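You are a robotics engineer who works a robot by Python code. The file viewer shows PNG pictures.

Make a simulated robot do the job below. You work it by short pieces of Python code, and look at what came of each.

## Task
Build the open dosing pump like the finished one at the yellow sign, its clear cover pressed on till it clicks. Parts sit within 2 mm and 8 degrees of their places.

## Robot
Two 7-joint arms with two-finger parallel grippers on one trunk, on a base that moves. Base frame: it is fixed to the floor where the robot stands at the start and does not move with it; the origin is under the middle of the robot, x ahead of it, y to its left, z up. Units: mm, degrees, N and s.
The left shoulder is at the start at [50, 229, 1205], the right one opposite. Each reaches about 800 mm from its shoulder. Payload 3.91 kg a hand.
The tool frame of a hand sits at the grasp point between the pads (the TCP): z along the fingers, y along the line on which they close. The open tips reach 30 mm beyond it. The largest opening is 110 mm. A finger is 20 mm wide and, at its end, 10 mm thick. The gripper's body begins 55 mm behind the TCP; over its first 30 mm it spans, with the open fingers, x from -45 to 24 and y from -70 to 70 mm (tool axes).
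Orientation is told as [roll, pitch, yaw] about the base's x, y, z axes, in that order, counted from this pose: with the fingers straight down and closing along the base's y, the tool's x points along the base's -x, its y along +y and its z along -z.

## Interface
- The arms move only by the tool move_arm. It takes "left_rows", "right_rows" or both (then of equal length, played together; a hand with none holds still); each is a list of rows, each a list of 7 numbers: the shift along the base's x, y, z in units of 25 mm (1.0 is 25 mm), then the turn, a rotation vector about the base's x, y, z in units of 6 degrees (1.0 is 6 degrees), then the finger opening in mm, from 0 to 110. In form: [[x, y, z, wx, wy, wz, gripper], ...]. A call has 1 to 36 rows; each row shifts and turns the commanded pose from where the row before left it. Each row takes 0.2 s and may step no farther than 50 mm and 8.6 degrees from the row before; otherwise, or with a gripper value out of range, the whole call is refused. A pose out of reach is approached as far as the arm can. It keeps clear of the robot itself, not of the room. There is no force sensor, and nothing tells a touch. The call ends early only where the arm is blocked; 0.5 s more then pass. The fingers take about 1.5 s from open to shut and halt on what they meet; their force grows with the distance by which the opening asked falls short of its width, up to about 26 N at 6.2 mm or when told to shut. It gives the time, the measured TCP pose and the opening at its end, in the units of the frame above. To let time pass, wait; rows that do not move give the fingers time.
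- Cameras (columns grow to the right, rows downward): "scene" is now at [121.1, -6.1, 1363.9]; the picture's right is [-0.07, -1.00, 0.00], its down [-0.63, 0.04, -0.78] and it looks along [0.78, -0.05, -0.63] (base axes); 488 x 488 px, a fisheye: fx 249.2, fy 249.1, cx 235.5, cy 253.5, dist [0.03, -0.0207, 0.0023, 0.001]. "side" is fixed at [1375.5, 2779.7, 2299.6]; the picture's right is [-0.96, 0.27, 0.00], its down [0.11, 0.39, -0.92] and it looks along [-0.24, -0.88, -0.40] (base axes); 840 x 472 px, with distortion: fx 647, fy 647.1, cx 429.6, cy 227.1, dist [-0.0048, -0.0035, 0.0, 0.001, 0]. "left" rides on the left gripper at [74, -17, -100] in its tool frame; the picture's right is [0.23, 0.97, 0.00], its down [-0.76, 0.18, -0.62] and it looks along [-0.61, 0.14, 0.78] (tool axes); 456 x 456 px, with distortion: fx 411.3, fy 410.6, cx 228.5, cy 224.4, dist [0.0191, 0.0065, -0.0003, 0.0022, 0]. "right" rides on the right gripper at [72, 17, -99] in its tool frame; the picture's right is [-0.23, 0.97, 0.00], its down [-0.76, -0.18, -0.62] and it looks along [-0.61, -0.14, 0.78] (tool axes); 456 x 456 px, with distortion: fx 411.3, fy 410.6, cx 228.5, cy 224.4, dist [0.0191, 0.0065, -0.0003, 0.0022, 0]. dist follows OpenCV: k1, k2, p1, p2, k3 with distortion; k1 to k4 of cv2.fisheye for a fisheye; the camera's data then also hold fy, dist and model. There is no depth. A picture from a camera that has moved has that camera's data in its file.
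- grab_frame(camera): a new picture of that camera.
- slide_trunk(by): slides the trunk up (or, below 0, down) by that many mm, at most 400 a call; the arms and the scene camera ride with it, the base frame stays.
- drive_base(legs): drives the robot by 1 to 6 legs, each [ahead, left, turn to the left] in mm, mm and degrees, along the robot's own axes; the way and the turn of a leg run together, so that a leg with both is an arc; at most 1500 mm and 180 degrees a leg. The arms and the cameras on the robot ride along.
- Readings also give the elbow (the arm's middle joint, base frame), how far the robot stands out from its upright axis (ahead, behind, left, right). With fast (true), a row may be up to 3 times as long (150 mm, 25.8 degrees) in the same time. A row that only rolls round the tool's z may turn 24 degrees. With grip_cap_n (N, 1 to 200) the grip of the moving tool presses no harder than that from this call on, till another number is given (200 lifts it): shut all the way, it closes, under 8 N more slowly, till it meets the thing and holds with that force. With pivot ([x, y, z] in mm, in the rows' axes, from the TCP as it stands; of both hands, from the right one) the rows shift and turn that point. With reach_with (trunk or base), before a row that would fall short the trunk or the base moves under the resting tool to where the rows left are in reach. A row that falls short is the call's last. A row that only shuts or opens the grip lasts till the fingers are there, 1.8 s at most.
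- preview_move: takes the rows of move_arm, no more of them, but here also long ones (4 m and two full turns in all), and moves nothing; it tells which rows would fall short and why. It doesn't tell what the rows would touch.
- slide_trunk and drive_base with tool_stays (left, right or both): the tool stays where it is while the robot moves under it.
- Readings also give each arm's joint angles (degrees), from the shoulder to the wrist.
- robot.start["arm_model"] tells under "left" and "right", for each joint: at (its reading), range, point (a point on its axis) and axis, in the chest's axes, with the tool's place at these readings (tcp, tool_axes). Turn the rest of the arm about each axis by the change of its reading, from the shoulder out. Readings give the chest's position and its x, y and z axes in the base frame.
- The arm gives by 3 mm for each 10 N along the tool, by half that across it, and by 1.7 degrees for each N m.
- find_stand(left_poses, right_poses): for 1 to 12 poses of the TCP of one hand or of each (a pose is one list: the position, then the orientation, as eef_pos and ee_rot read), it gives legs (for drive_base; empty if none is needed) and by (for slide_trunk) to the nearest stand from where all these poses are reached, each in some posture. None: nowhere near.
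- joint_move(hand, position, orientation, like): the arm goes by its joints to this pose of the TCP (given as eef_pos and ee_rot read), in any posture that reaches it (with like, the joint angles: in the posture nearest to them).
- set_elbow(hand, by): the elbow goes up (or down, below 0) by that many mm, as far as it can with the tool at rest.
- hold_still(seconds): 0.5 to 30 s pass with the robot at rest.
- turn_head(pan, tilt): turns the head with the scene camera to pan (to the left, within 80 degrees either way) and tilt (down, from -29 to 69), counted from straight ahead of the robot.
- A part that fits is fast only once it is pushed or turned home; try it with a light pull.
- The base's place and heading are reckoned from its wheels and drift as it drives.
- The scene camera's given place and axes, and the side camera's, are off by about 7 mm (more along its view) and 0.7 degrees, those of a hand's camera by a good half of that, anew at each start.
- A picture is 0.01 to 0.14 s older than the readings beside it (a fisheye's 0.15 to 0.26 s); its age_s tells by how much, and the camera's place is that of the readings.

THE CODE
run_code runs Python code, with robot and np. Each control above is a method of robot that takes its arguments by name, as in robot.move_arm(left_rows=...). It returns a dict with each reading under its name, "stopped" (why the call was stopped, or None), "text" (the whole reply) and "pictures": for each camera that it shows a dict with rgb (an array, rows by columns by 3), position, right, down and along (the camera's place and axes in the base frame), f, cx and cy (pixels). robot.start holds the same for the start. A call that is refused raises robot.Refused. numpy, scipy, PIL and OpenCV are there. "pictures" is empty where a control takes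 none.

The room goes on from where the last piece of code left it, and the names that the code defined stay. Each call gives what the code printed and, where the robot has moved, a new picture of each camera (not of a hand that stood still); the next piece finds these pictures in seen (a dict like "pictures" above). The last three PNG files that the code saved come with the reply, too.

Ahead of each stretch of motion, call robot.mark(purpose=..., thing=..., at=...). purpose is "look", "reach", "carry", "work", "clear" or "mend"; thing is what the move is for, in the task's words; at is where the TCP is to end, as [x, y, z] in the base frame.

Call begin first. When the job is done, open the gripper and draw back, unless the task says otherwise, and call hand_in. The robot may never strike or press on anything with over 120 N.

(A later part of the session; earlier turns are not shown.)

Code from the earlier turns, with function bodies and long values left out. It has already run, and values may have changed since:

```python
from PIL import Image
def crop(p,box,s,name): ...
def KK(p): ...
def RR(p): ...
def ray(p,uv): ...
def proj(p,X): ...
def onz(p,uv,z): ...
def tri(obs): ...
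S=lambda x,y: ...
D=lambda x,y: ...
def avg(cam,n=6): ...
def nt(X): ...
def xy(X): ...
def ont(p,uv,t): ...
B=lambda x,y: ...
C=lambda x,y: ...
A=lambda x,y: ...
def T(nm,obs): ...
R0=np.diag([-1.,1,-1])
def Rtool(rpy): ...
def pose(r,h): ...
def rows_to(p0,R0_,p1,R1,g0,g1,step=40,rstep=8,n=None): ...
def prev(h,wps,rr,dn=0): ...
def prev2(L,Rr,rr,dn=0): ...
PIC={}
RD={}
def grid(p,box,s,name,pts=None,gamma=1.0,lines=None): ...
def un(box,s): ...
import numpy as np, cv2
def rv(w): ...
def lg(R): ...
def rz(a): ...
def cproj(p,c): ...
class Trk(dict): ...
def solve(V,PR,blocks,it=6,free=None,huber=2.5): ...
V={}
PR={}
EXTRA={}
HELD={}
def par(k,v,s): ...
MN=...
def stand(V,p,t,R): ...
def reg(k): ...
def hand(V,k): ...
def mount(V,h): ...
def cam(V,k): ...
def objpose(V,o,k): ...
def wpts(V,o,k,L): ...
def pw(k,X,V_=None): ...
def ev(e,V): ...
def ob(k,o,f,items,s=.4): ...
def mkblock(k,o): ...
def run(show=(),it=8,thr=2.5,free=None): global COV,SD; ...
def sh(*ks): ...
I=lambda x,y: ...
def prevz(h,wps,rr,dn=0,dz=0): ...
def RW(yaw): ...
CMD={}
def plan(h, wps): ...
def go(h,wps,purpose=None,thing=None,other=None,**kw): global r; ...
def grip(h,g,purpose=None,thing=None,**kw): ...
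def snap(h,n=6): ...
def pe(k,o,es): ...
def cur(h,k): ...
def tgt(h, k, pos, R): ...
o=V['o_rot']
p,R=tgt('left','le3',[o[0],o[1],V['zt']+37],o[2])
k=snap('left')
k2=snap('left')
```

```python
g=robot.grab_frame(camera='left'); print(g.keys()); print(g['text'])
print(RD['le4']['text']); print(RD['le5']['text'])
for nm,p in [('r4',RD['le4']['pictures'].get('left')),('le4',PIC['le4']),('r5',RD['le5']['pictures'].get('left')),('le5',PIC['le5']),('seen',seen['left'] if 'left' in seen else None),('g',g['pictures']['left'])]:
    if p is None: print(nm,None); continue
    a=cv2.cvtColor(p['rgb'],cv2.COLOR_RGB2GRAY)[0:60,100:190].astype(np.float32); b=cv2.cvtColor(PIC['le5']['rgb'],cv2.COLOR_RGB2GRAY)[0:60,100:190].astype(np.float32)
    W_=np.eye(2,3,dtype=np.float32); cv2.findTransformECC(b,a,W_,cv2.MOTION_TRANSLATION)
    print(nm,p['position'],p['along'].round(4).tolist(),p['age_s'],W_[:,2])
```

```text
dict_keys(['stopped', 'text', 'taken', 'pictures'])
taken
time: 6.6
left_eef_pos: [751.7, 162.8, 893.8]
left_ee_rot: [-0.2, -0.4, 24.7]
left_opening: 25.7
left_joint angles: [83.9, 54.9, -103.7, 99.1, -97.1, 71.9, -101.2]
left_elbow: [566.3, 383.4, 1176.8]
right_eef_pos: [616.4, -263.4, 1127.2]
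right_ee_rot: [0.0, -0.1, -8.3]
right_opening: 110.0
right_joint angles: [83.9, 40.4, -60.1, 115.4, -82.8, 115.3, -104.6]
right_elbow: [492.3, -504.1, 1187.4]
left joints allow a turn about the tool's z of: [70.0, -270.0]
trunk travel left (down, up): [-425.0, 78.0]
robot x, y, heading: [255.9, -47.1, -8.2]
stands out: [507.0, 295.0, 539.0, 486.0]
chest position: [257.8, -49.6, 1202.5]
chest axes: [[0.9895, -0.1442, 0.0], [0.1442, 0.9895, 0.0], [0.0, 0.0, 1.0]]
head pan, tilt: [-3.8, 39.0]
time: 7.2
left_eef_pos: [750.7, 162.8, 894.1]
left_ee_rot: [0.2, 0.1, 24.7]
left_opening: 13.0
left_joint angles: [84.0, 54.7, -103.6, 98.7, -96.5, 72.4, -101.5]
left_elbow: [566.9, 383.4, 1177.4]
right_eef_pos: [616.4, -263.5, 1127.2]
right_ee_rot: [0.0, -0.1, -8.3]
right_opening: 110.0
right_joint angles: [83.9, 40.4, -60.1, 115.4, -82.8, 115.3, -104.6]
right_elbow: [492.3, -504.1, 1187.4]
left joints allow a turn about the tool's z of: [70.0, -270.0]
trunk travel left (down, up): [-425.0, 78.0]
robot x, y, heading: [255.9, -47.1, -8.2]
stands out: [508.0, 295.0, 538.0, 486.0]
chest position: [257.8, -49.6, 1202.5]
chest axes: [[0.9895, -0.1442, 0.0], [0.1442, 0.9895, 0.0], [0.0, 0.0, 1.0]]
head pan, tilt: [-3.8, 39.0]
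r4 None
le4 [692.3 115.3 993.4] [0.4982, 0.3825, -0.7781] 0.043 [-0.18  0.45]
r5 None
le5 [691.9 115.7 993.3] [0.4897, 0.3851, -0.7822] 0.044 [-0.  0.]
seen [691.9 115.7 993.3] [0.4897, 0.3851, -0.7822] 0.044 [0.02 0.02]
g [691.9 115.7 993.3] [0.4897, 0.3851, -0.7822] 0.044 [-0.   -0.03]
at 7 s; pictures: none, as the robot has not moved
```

```python
HS=[.7]*3+[.25]*3
_reg=reg
def reg(k):
    _reg(k)
    if PIC[k]['cam'] in MN: PR['h_'+k]=(np.zeros(6),np.array(HS))
for k in ('le3','le4','le5'): PR['h_'+k]=(np.zeros(6),np.array(HS))
for h in MN:
    par('hs_'+h,[0]*6,[.5]*3+[.2]*3)
    for i in '012':
        k=h[:2]+i; PR['h_'+k]=(np.zeros(6),np.array([5.]*3+[2.]*3))
        EXTRA['sh_'+k]=(lambda V,k=k,h=h:(V['h_'+k]-V['hs_'+h])/np.array([.55]*3+[.08]*3))
def hold(name,o,k):
    t,R=hand(V,k); to,Ro=objpose(V,o,k); HELD[name]=R.T@Ro; par('o_'+name,np.r_[R.T@(to-t),0,0,0],[1.5]*3+[2,2,3])
f=un((185,80),8); par('lw',7,2); par('lt',23,3); par('lx',3.5,2)
ob('le4','rot',f,[('-rp,0,pinz',(341,465)),('rp,0,pinz',(172,1140)),('-sa,-sb,hubz',(207,733)),('-sa,sb,hubz',(345,761)),('sa,sb,hubz',(295,951)),('sa,-sb,hubz',(162,925)),('-rp,0,armz',(346,275))],.3)
ob('le4','M',un((105,0),8),[('pu1,pv,pz',(334,251))],.4); ob('le5','M',un((105,0),8),[('pu1,pv,pz',(335,251))],.4)
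run()
hold('rotH','rot','le4')
ob('le5','rotH',lambda x,y:f(x-600,y),[('-rp,0,pinz',(949,459)),('rp,0,pinz',(779,1136)),('-sa,-sb,hubz',(812,729)),('-sa,sb,hubz',(951,755)),('sa,sb,hubz',(902,946)),('sa,-sb,hubz',(769,921)),('-rp,0,armz',(951,275))],.3)
EXTRA['same45']=lambda V:np.r_[(hand(V,'le4')[0]-hand(V,'le5')[0])/.2,lg(hand(V,'le4')[1]@hand(V,'le5')[1].T)/.08]
def rot_on_table(V):
    t,R=objpose(V,'rotH','le5'); return np.r_[(t[2]-V['zt'])/.3,R[:2,2]/.015]
EXTRA['rotT']=rot_on_table
run(['mnt_left','zt','o_rot','o_rotH','o_O','rp','pinz','hubz','armz','sa','sb','h_le3','h_le4','h_le5','sz','fz'])
print(lg(R0@rv(V['o_rotH'][3:])@HELD['rotH']))
```

```text
cost 96 n 352
cost 109 n 375
mnt_left [ 0.57  4.63 -2.03  0.02  0.09  0.42] +- [0.4  0.34 0.64 0.14 0.12 0.08]
zt 860.17 +- [1.09]
o_rot [718.86 269.89  33.08] +- [0.52 0.5  0.19]
o_rotH [ 0.53  0.1  34.16 -0.22 -0.31 -0.11] +- [0.57 0.17 1.02 0.37 0.39 0.23]
o_O [848.15 -30.98   1.7 ] +- [1.   0.62 0.15]
rp 16.86 +- [0.11]
pinz 20.09 +- [1.06]
hubz 21.38 +- [1.05]
armz 2.97 +- [1.16]
sa 4.78 +- [0.05]
sb 2.84 +- [0.04]
h_le3 [ 0.26 -0.25  0.06  0.17 -0.04  0.04] +- [0.36 0.36 0.44 0.12 0.12 0.12]
h_le4 [-0.84 -0.51  0.29 -0.01  0.24  0.12] +- [0.35 0.34 0.38 0.11 0.11 0.11]
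h_le5 [ 0.15 -0.33  0.09 -0.06 -0.25  0.13] +- [0.35 0.35 0.38 0.11 0.11 0.11]
sz 64.67 +- [1.08]
fz 44.91 +- [3.32]
[ 0.4   0.02 -0.  ]
at 7 s; pictures: none, as the robot has not moved
```

```python
o=V['o_O']; c=CMD['left'][0]
ok=go('left',[(c+[0,0,20],33.3,0,20),(c+[6,-6,65],36,0,45),([745,215,1000],45,0,45),([835,0,1005],88,0,45),([o[0],o[1]+.5,990],o[2]+90,0,20),([o[0],o[1]+.5,990],o[2]+90,0,20)],'carry','the red rotor')
k=snap('left'); grid(PIC[k],(0,0,456,300),2.8,'a.png',gamma=.8)
```

```text
left rows 14 t 10.4 stopped None at [847.62 -28.28 991.5 ] err [-0.53  2.2   1.5 ] [-0.1  0.1  0.1] open 13.0 j [90.6, -6.2, -97.5, 38.3, -83.6, 85.8, -44.1] chest z 1199.7
pic le6
at 10 s; pictures: scene, left, side, a.png
```

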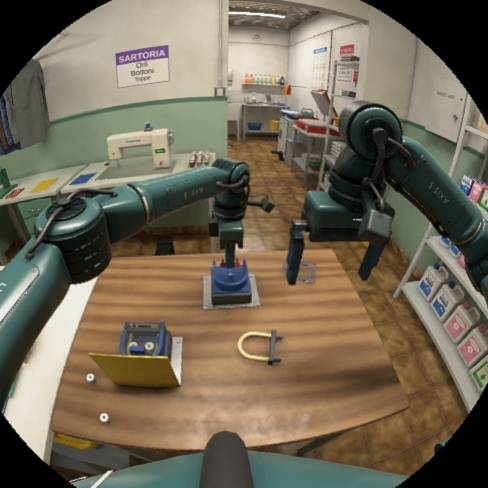

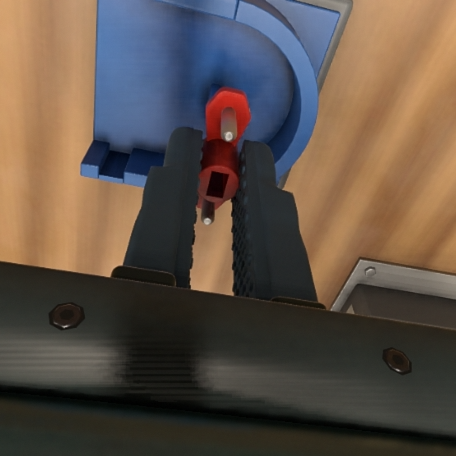

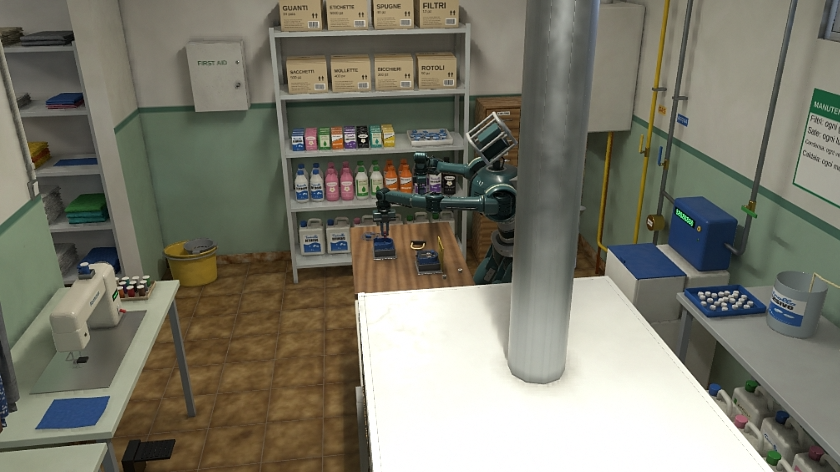

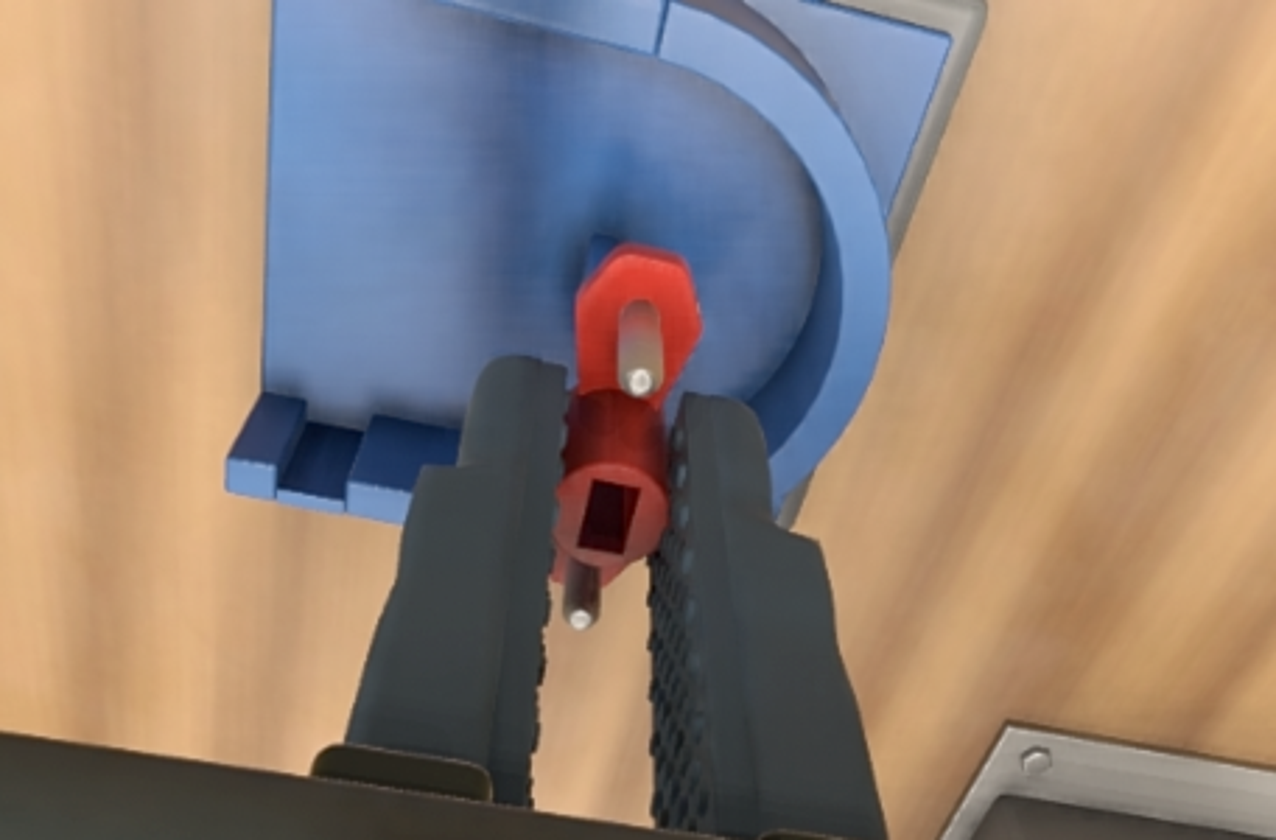

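```python
grid(PIC['le6'],(70,120,180,200),10,'a.png',gamma=.7)
grid(PIC['le6'],(185,0,365,235),5.5,'b.png',gamma=.7)
grid(PIC['le6'],(320,240,420,320),8,'c.png',gamma=.7)
```

```text
at 10 s; pictures: a.png, b.png, c.png
```

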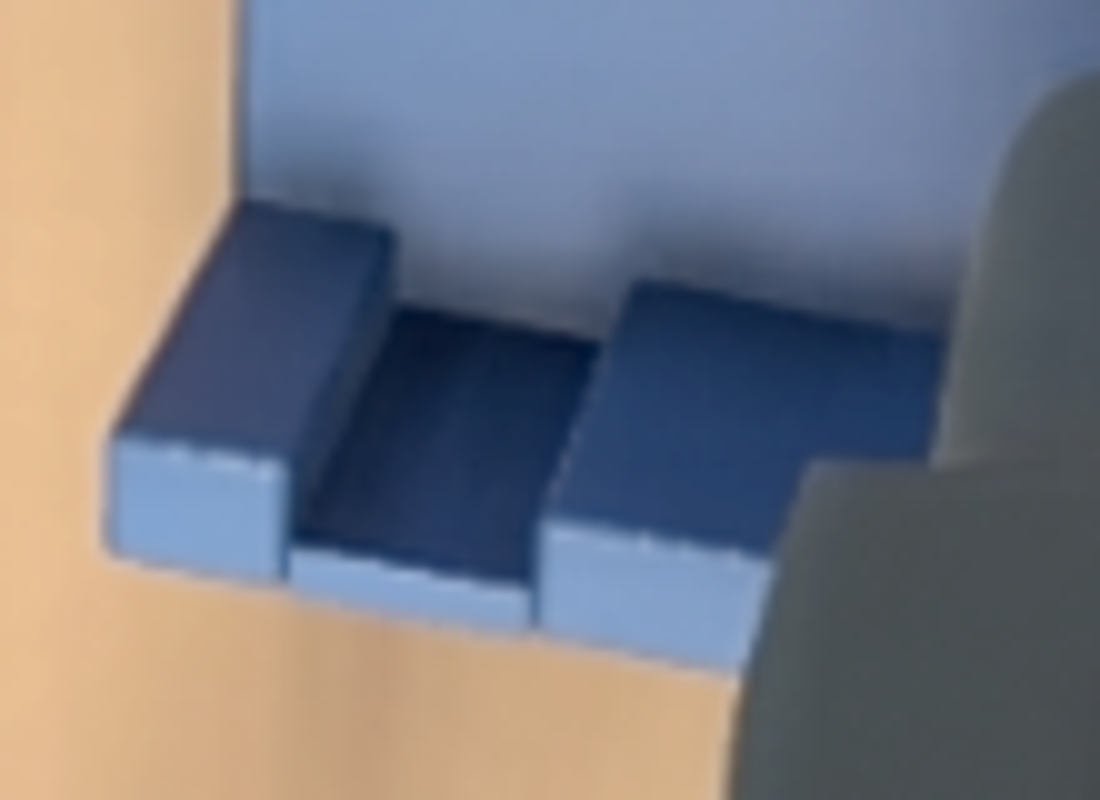

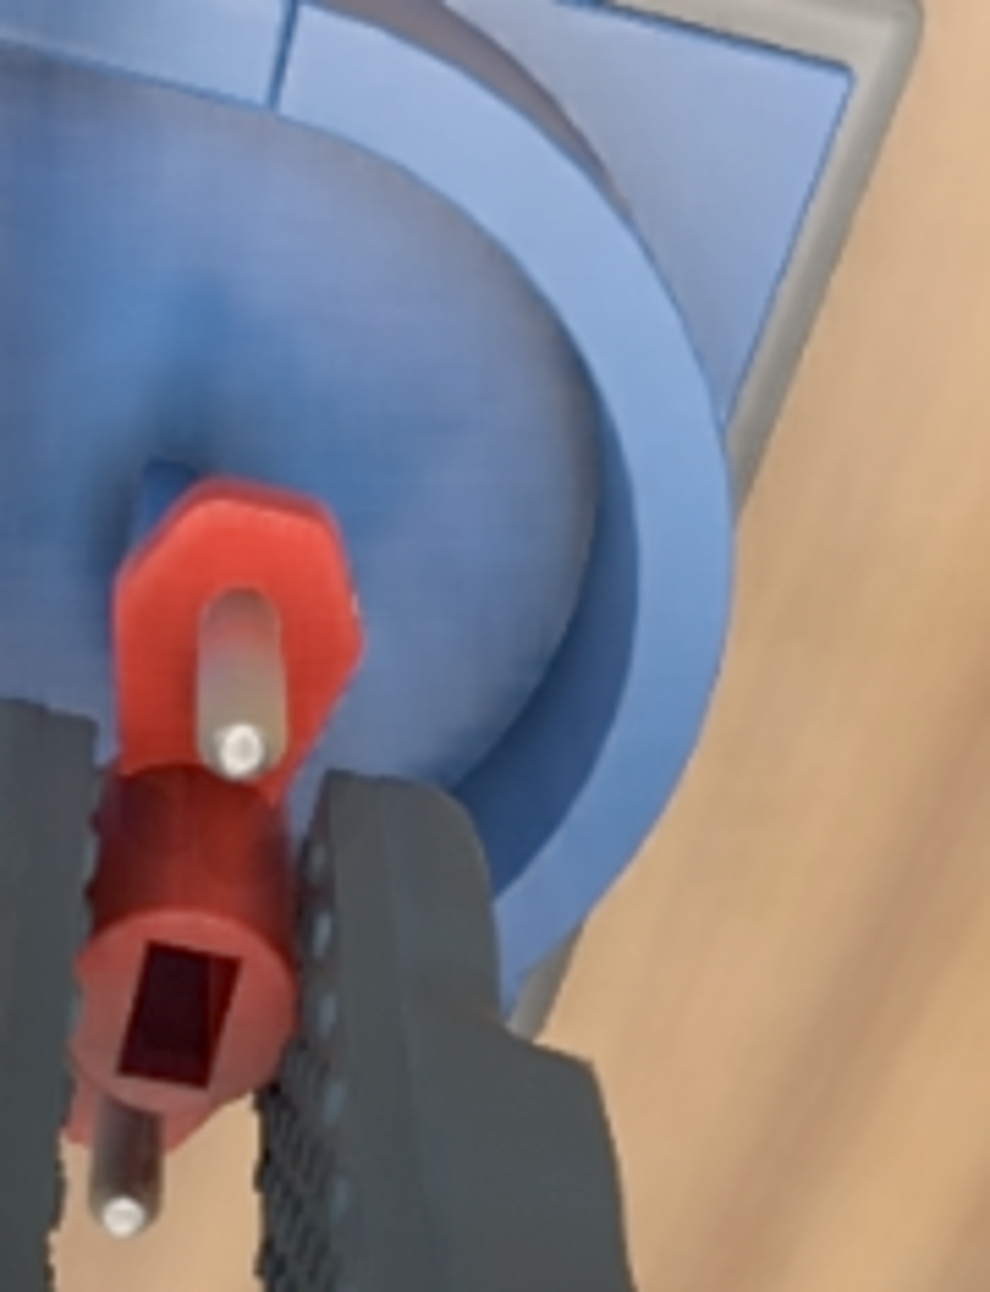

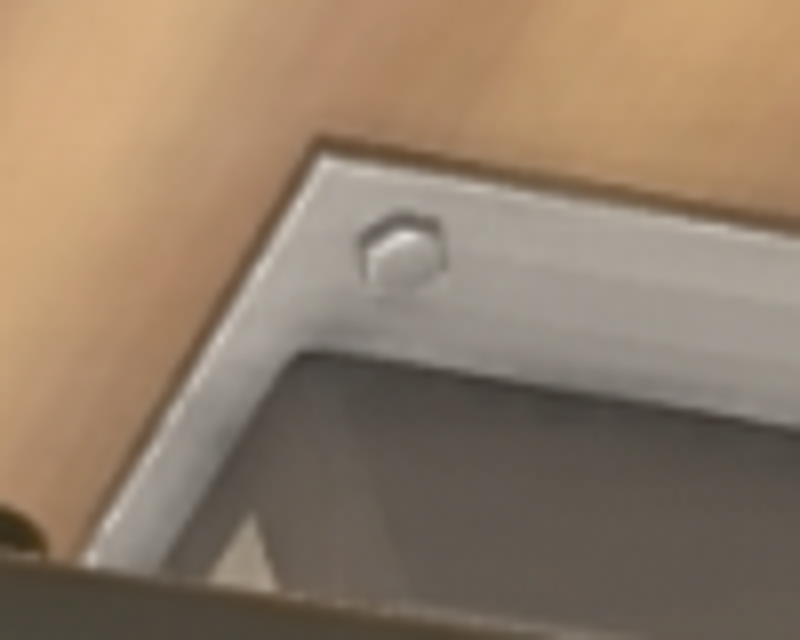

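```python
from scipy.ndimage import map_coordinates, gaussian_filter1d
for k_,v in dict(Ri=36,Ro=43,wz=67,ue=54,su0=36,su1=46,sv=40.5,ha=4,hb=2).items(): par(k_,v,4)
f=un((70,120),10)
ob('le6','O',f,[('ue,Ri,wz',(112,436)),('ue,Ro,wz',(106,553)),('su1,Ri,wz',(288,462)),('su1,Ro,wz',(286,584)),('su1,sv,wz',(288,541)),('su0,sv,wz',(533,590)),('su0,Ro,wz',(533,632)),('su0,Ri,wz',(538,518)),('ue,Ri,fz',(242,200)),('su1,Ri,fz',(394,228)),('su0,Ri,fz',(637,280))],.4)
f=un((185,0),5.5)
ob('le6','O',f,[('0,-Ri,wz',(274,108)),('fu,-fv,fz',(852,72)),('hb,-ha,fz',(146,459))],.4)
ob('le6','rotH',f,[('-rp,0,pinz',(239,752)),('rp,0,pinz',(124,1216)),('-sa,-sb,hubz',(149,940)),('-sa,sb,hubz',(243,958)),('sa,sb,hubz',(208,1089)),('sa,-sb,hubz',(117,1073))],.3)
ob('le6','M',un((320,240),8),[('pu1,-pv,pz',(319,152)),('bu1,-bv,bz',(405,262))],.5)
EDG={}
def cpts(V,code,s):
    class L(dict):
        def __getitem__(q,k):
            if k=='s': return s
            if k=='C': return np.cos(np.radians(s))
            if k=='S': return np.sin(np.radians(s))
            return V[k]
    a=eval(code,{'np':np,'__builtins__':{}},L()); return np.stack(np.broadcast_arrays(*a,s)[:3],-1).astype(float)
def edge(k,o,e,s,w=2.5,sig=.45,minG=4,pol=0):
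    s=np.array(s,float); code=compile(e,'','eval')
    q=pw(k,wpts(V,o,k,cpts(V,code,s))); q2=pw(k,wpts(V,o,k,cpts(V,code,s+.01))); tg=q2-q; tg/=np.linalg.norm(tg,axis=1)[:,None]; nr=np.c_[-tg[:,1],tg[:,0]]
    im=PIC[k]['rgb'].astype(float); ds=np.arange(-w-1,w+1.01,.1); keep=[];uv=[]
    for i in range(len(s)):
        if not(3<q[i,0]<im.shape[1]-4 and 3<q[i,1]<im.shape[0]-4): continue
        pts=q[i]+ds[:,None,None]*nr[i]+np.array([-1.5,-.75,0,.75,1.5])[None,:,None]*tg[i]
        pr=np.stack([map_coordinates(im[...,c],[pts[...,1],pts[...,0]],order=1,mode='nearest').mean(1) for c in range(3)],1)
        G=gaussian_filter1d(pr,4,axis=0,order=1,mode='nearest')*10
        g=(np.linalg.norm(G,axis=1)/1.7 if pol==0 else (pol*G.mean(1) if np.ndim(pol)==0 else G@np.array(pol,float)))[10:-10]; j=g.argmax()
        if g[j]<minG or j in(0,len(g)-1): continue
        keep.append(i); uv.append(q[i]+ds[10+j]*nr[i])
    key='e_%s_%s_%s_%g'%(k,o,e,s[0])
    if not keep: EXTRA.pop(key,None); EDG.pop(key,None); return
    s=s[keep];uv=np.array(uv);nr=nr[keep]; EDG[key]=(k,o,e,s,uv,nr,sig)
    EXTRA[key]=lambda V:((pw(k,wpts(V,o,k,cpts(V,code,s)),V)-uv)*nr).sum(1)/sig
def eres(k):
    for key,a in EDG.items():
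        if a[0]==k: x=EXTRA[key](V)*a[6]; print('  ',key,len(x),'mean %.2f sd %.2f'%(x.mean(),x.std()))
def epts(k): return np.vstack([a[4] for a in EDG.values() if a[0]==k])
def curve(k,o,e,s): return pw(k,wpts(V,o,k,cpts(V,compile(e,'','eval'),np.array(s,float))))
def housing(k,o='O'):
    L=[]; A_=np.arange(90,271,5)
    for R_,z in (('Ri','wz'),('Ro','wz'),('Ri','fz')):
        L.append(curve(k,o,f'{R_}*C,{R_}*S,{z}',A_))
        for sg in ('','-'): L.append(curve(k,o,f's*ue,{sg}{R_},{z}',np.linspace(0,1,6)))
    for sg in ('','-'): L.append(pe(k,o,[f'su0,{sg}Ri,wz',f'su0,{sg}sv,wz',f'su1,{sg}sv,wz',f'su1,{sg}Ri,wz'])); L.append(pe(k,o,[f'ue,{sg}Ri,wz',f'ue,{sg}Ro,wz']))
    L.append(curve(k,o,'ue,s*Ri,fz',np.linspace(-1,1,6)))
    L.append(pe(k,o,['hb,ha,sz','hb,-ha,sz','-hb,-ha,sz','-hb,ha,sz','hb,ha,sz']))
    return L
run(['Ri','Ro','wz','fz','ue','su0','su1','sv','fu','fv','ha','hb','o_O'])
grid(PIC['le6'],(60,0,380,220),4,'a.png',lines=housing('le6'),gamma=.7)
Image.fromarray(np.hstack([grid(PIC['le1'],(0,170,110,280),6,None,lines=housing('le1')),grid(PIC['le2'],(0,150,110,260),6,None,lines=housing('le2'))])).save('b.png')
Image.fromarray(np.hstack([grid(PIC['ri1'],(340,190,450,300),6,None,lines=housing('ri1')),grid(PIC['ri2'],(340,170,450,280),6,None,lines=housing('ri2'))])).save('c.png')
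```

```text
cost 153 n 425
Ri 36.89 +- [0.14]
Ro 43.36 +- [0.23]
wz 68.04 +- [0.94]
fz 44.72 +- [0.93]
ue 54.33 +- [0.31]
su0 34.92 +- [0.27]
su1 46.47 +- [0.29]
sv 40.97 +- [0.24]
fu -43.33 +- [0.24]
fv 43.89 +- [0.19]
ha 3.93 +- [0.21]
hb 2.57 +- [0.24]
o_O [849.93 -31.59   1.72] +- [0.45 0.41 0.12]
at 10 s; pictures: a.png, b.png, c.png
```

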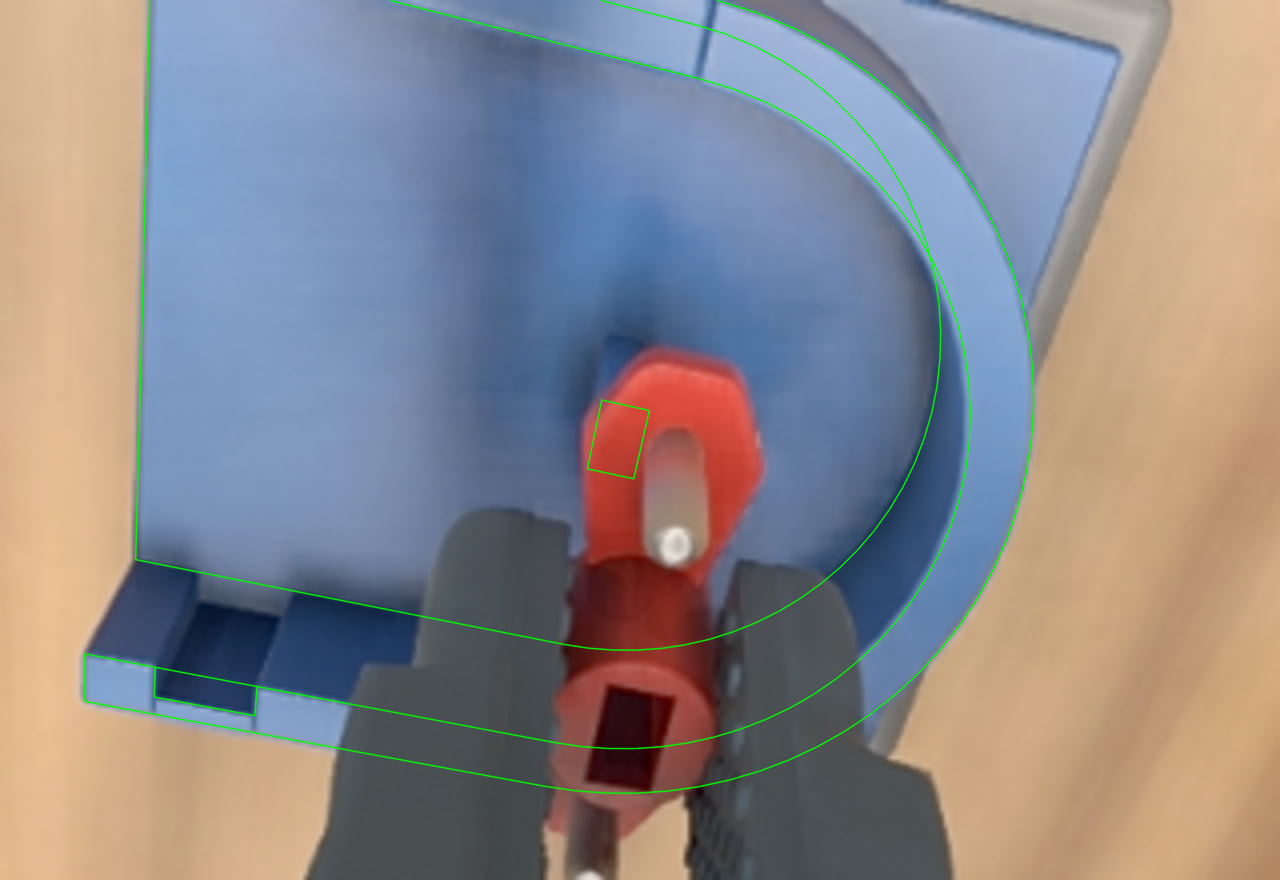

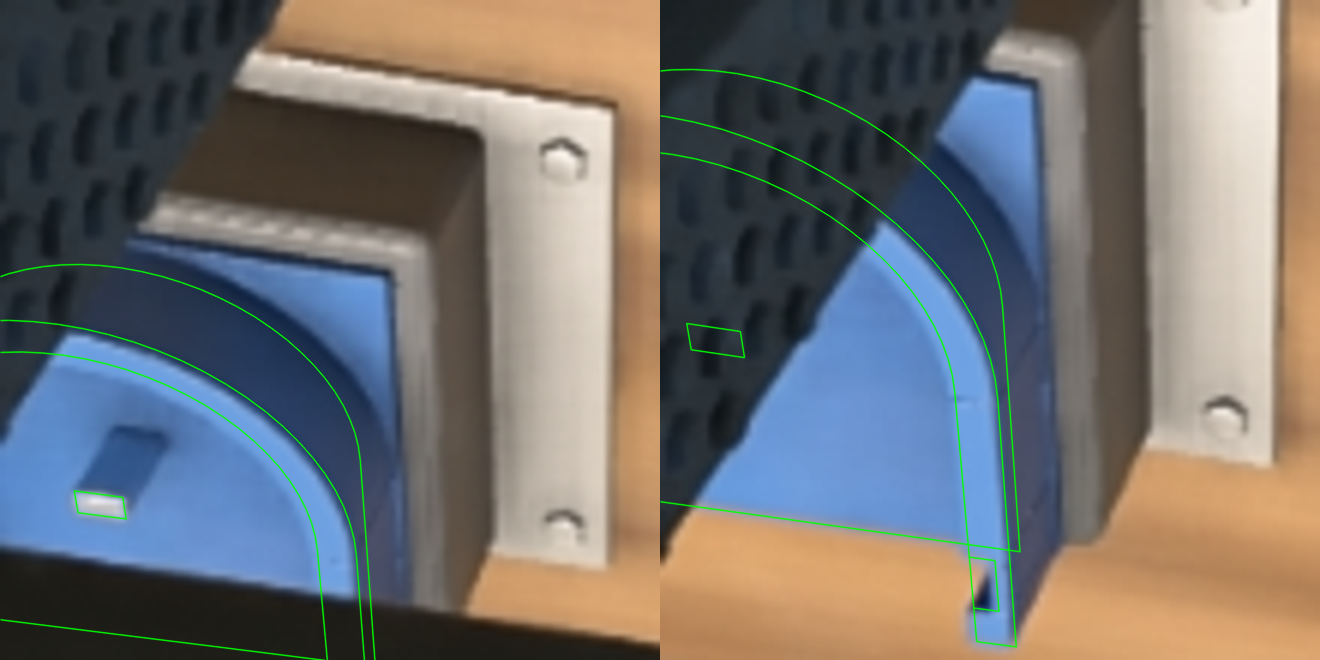

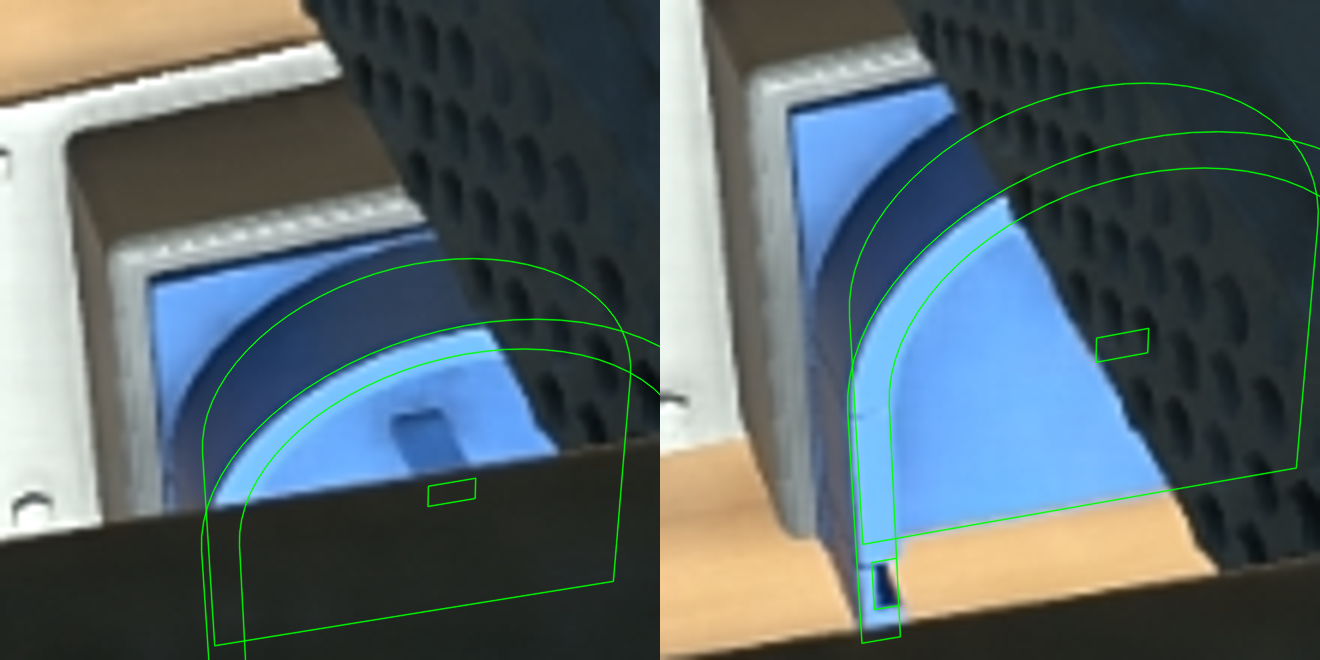

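```python
ar=np.arange
def E_old(w):
    edge('le1','O','Ro*C,Ro*S,wz',ar(85,172,8),w); edge('le1','O','Ri*C,Ri*S,wz',ar(95,170,8),min(w,2),minG=2); edge('le1','O','Ro*C,Ro*S,fz',ar(115,156,8),w)
    edge('le2','O','Ro*C,Ro*S,wz',ar(90,132,8),w); edge('le2','O','s,Ro,wz',ar(5,52,8),w); edge('le2','O','ue,s,fz',ar(-8,26,8),w); edge('le2','O','Ro*C,Ro*S,fz',ar(115,140,8),w)
    edge('ri1','O','Ro*C,Ro*S,wz',ar(192,258,8),w); edge('ri1','O','Ri*C,Ri*S,wz',ar(192,250,8),min(w,2),minG=2); edge('ri1','O','Ro*C,Ro*S,fz',ar(205,245,8),w)
    edge('ri2','O','Ro*C,Ro*S,wz',ar(222,270,8),w); edge('ri2','O','s,-Ro,wz',ar(5,45,8),w); edge('ri2','O','ue,s,fz',ar(-25,12,8),w); edge('ri2','O','Ro*C,Ro*S,fz',ar(220,245,8),w)
def E6(w):
    k='le6'
    edge(k,'O','Ro*C,Ro*S,wz',list(ar(132,205,6))+list(ar(238,266,6)),w); edge(k,'O','Ri*C,Ri*S,wz',ar(136,268,6),w); edge(k,'O','Ri*C,Ri*S,fz',ar(130,190,6),w)
    edge(k,'O','s,-Ri,wz',ar(3,14,5),w); edge(k,'O','ue,s,fz',ar(-30,33,6),w); edge(k,'O','s,Ro,wz',ar(29,53,4),w)
ob('le2','O',un((0,150),6),[('ue,Ro,wz',(1012-660,647)),('ue,Ri,wz',(968-660,641)),('fu,fv,fz',(1034-660,89))],.5)
ob('le1','O',un((0,170),6),[('hb,ha,sz',(126,519)),('hb,-ha,sz',(76,512)),('-hb,-ha,sz',(76,493)),('-hb,ha,sz',(127,498)),('-hb,ha,fz',(167,433)),('-hb,-ha,fz',(117,426))],.5)
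ob('ri1','O',un((340,190),6),[('-hb,-ha,fz',(391,417)),('-hb,ha,fz',(440,409))],.5)
for w in (3,1.5):
    E_old(w); E6(min(w,2)); run()
sh('Ri','Ro','wz','fz','sz','ue','su0','su1','sv','fu','fv','ha','hb','o_O','o_M','zt','mnt_left','mnt_right','o_rotH','h_le6','hubz','pinz','mz','hz','cz')
for k in ('le1','le2','ri1','ri2','le6'): eres(k)
grid(PIC['le6'],(60,0,380,220),4,'a.png',epts('le6'),lines=housing('le6'),gamma=.7)
def rel(k,a,b,L):
    ta,Ra=objpose(V,a,k); tb,Rb=objpose(V,b,k); return (np.array(L)@Ra.T+ta-tb)@Rb, lg(Rb.T@Ra)
def sdof(fn):
    C,ix=COV; t=Trk(V); y=fn(t); J=np.zeros((len(y),len(C)))
    for k in t.used:
        if k not in ix: continue
        v0=V[k]
        for j in range(np.size(v0)):
            if np.ndim(v0)==0: V[k]=v0+1e-3
            else: v=v0.copy(); v[j]+=1e-3; V[k]=v
            J[:,ix[k].start+j]=(fn(V)-y)/1e-3
        V[k]=v0
    return y,np.sqrt(np.diag(J@C@J.T))
def relf(k,a,b,ea,eb,yaw=0):
    def fn(V):
        ta,Ra=objpose(V,a,k); tb,Rb=objpose(V,b,k)
        return np.r_[(np.array(ev(ea,V))@Ra.T+ta-tb)@Rb-np.array(ev(eb,V)),lg(Rb.T@Ra@rz(-yaw))]
    return fn
print(sdof(relf('le6','rotH','O','0,0,0','0,0,sz',90)))
```

```text
cost 284 n 595
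 res ('le1', 'O') fu,fv,fz [-0.28  1.19]
 res ('le6', 'O') 0,-Ri,wz [-1.07  0.41]
cost 268 n 597
 res ('le1', 'O') fu,fv,fz [-0.27  1.2 ]
 res ('le6', 'O') 0,-Ri,wz [-1.08  0.37]
Ri 36.5 +- [0.09]
Ro 43.19 +- [0.1]
wz 69.24 +- [0.87]
fz 45.83 +- [0.88]
sz 63.81 +- [0.92]
ue 53.68 +- [0.15]
su0 34.15 +- [0.16]
su1 45.59 +- [0.17]
sv 40.49 +- [0.18]
fu -43.6 +- [0.17]
fv 43.83 +- [0.15]
ha 4.05 +- [0.13]
hb 2.05 +- [0.16]
o_O [850.38 -31.83   1.66] +- [0.42 0.38 0.1 ]
o_M [645.63 152.25   1.83] +- [0.41 0.35 0.12]
zt 859.24 +- [0.99]
mnt_left [ 0.42  4.46 -1.85 -0.    0.15  0.43] +- [0.35 0.31 0.62 0.12 0.11 0.07]
mnt_right [ 6.81  2.01 -4.88  0.18  0.1  -0.19] +- [0.57 0.57 1.03 0.17 0.17 0.09]
o_rotH [ 0.12  0.15 35.06 -0.15 -0.22 -0.2 ] +- [0.54 0.16 0.95 0.34 0.35 0.18]
h_le6 [-0.3  -0.85 -0.26  0.06  0.    0.02] +- [0.4  0.39 0.42 0.11 0.11 0.09]
hubz 21.6 +- [1.02]
pinz 20.21 +- [1.03]
mz 66.78 +- [1.21]
hz 68.41 +- [1.34]
cz 70.83 +- [1.56]
   e_le1_O_Ro*C,Ro*S,wz_85 11 mean -0.08 sd 0.10
   e_le1_O_Ri*C,Ri*S,wz_95 10 mean 0.27 sd 0.09
   e_le1_O_Ro*C,Ro*S,fz_115 6 mean 0.07 sd 0.04
   e_le2_O_Ro*C,Ro*S,wz_90 6 mean -0.04 sd 0.07
   e_le2_O_s,Ro,wz_5 6 mean 0.02 sd 0.11
   e_le2_O_ue,s,fz_-8 5 mean 0.15 sd 0.05
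   e_le2_O_Ro*C,Ro*S,fz_115 4 mean 0.13 sd 0.08
   e_ri1_O_Ro*C,Ro*S,wz_192 9 mean -0.06 sd 0.51
   e_ri1_O_Ri*C,Ri*S,wz_192 8 mean 0.28 sd 0.16
   e_ri1_O_Ro*C,Ro*S,fz_205 5 mean -0.04 sd 0.04
   e_ri2_O_Ro*C,Ro*S,wz_222 6 mean -0.04 sd 0.06
   e_ri2_O_s,-Ro,wz_5 5 mean -0.08 sd 0.21
   e_ri2_O_ue,s,fz_-25 5 mean 0.16 sd 0.12
   e_ri2_O_Ro*C,Ro*S,fz_220 4 mean 0.18 sd 0.05
   e_le6_O_Ro*C,Ro*S,wz_132 15 mean -0.08 sd 0.50
   e_le6_O_Ri*C,Ri*S,wz_136 19 mean 0.10 sd 0.13
   e_le6_O_Ri*C,Ri*S,fz_130 7 mean 0.18 sd 0.09
   e_le6_O_s,-Ri,wz_3 3 mean -0.93 sd 0.09
   e_le6_O_ue,s,fz_-30 10 mean -0.29 sd 0.17
   e_le6_O_s,Ro,wz_29 6 mean 0.20 sd 0.21
(array([-3.19,  2.63, 33.12, -0.15,  0.43,  0.25]), array([0.18, 0.53, 0.97, 0.35, 0.34, 0.18]))
at 10 s; pictures: a.png
```

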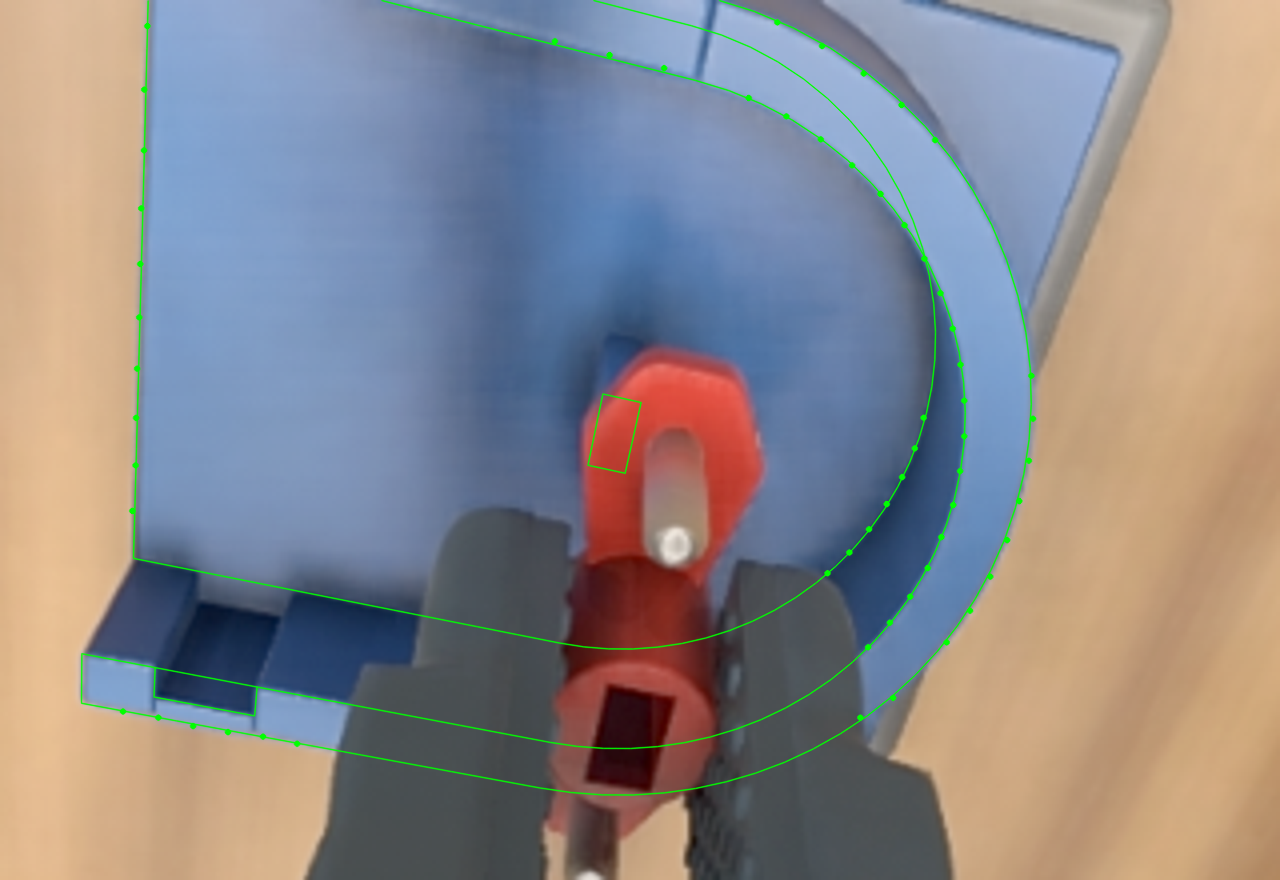

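```python
def corr(h,k,a,b,ea,eb,yaw,off,tilt=1.,gain=1.):
    # command that puts point ea of held a at point eb+off of b, axes aligned
    ta,Ra=objpose(V,a,k); tb,Rb=objpose(V,b,k); th_,Rh=hand(V,k)
    w=lg(Rb@rz(yaw)@Ra.T)*[tilt,tilt,1]; dR=rv(w)
    pa=Ra@np.array(ev(ea,V),float)+ta; pb=Rb@(np.array(ev(eb,V),float)+off)+tb
    d=pb-(th_+dR@(pa-th_)); d[:2]*=gain
    print('shift',d,'turn',w)
    return CMD[h][0]+d,dR@CMD[h][1]
p,R=corr('left','le6','rotH','O','0,0,0','0,0,sz',90,[0,0,5],tilt=.5)
cr=CMD['right']
go('left',[(p+[0,0,8],R,0,12),(p,R,0,5),(p,R,0,5)],'carry','the red rotor',other=[(cr[0],cr[1],g_,5) for g_ in (90,70,50,32)])
r=robot.hold_still(seconds=.5); print(nt(pose(r,'left')[0])-CMD['left'][0],r['right_opening'])
k=snap('left'); k2=snap('right',10)
grid(PIC[k],(0,0,456,300),2.8,'a.png',gamma=.8,lines=housing(k))
grid(PIC[k2],(330,150,456,280),9,'b.png',pe(k2,'O',['0,0,sz']),gamma=.8)
```

```text
shift [  3.14  -2.59 -28.12] turn [ 0.08 -0.21 -0.25]
left rows 5 t 11.7 stopped None at [850.24 -30.93 963.2 ] err [-1.05  2.14  1.32] [ 0.33 -0.18  0.25] open 13.0 j [87.8, -8.5, -98.7, 34.1, -84.8, 83.5, -45.9] chest z 1199.7
right rows 5 t 11.7 stopped None at [ 648.21 -170.84 1127.1 ] err [ 0.23 -0.06 -0.01] [-0.01 -0.05 -0.01] open 31.5 j [84.3, 40.3, -59.9, 115.2, -82.4, 115.6, -104.6] chest z 1199.7
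[-1.04  2.04  1.12] 31.5
pic le7
pic ri3
at 12 s; pictures: scene, right, left, side, a.png, b.png
```

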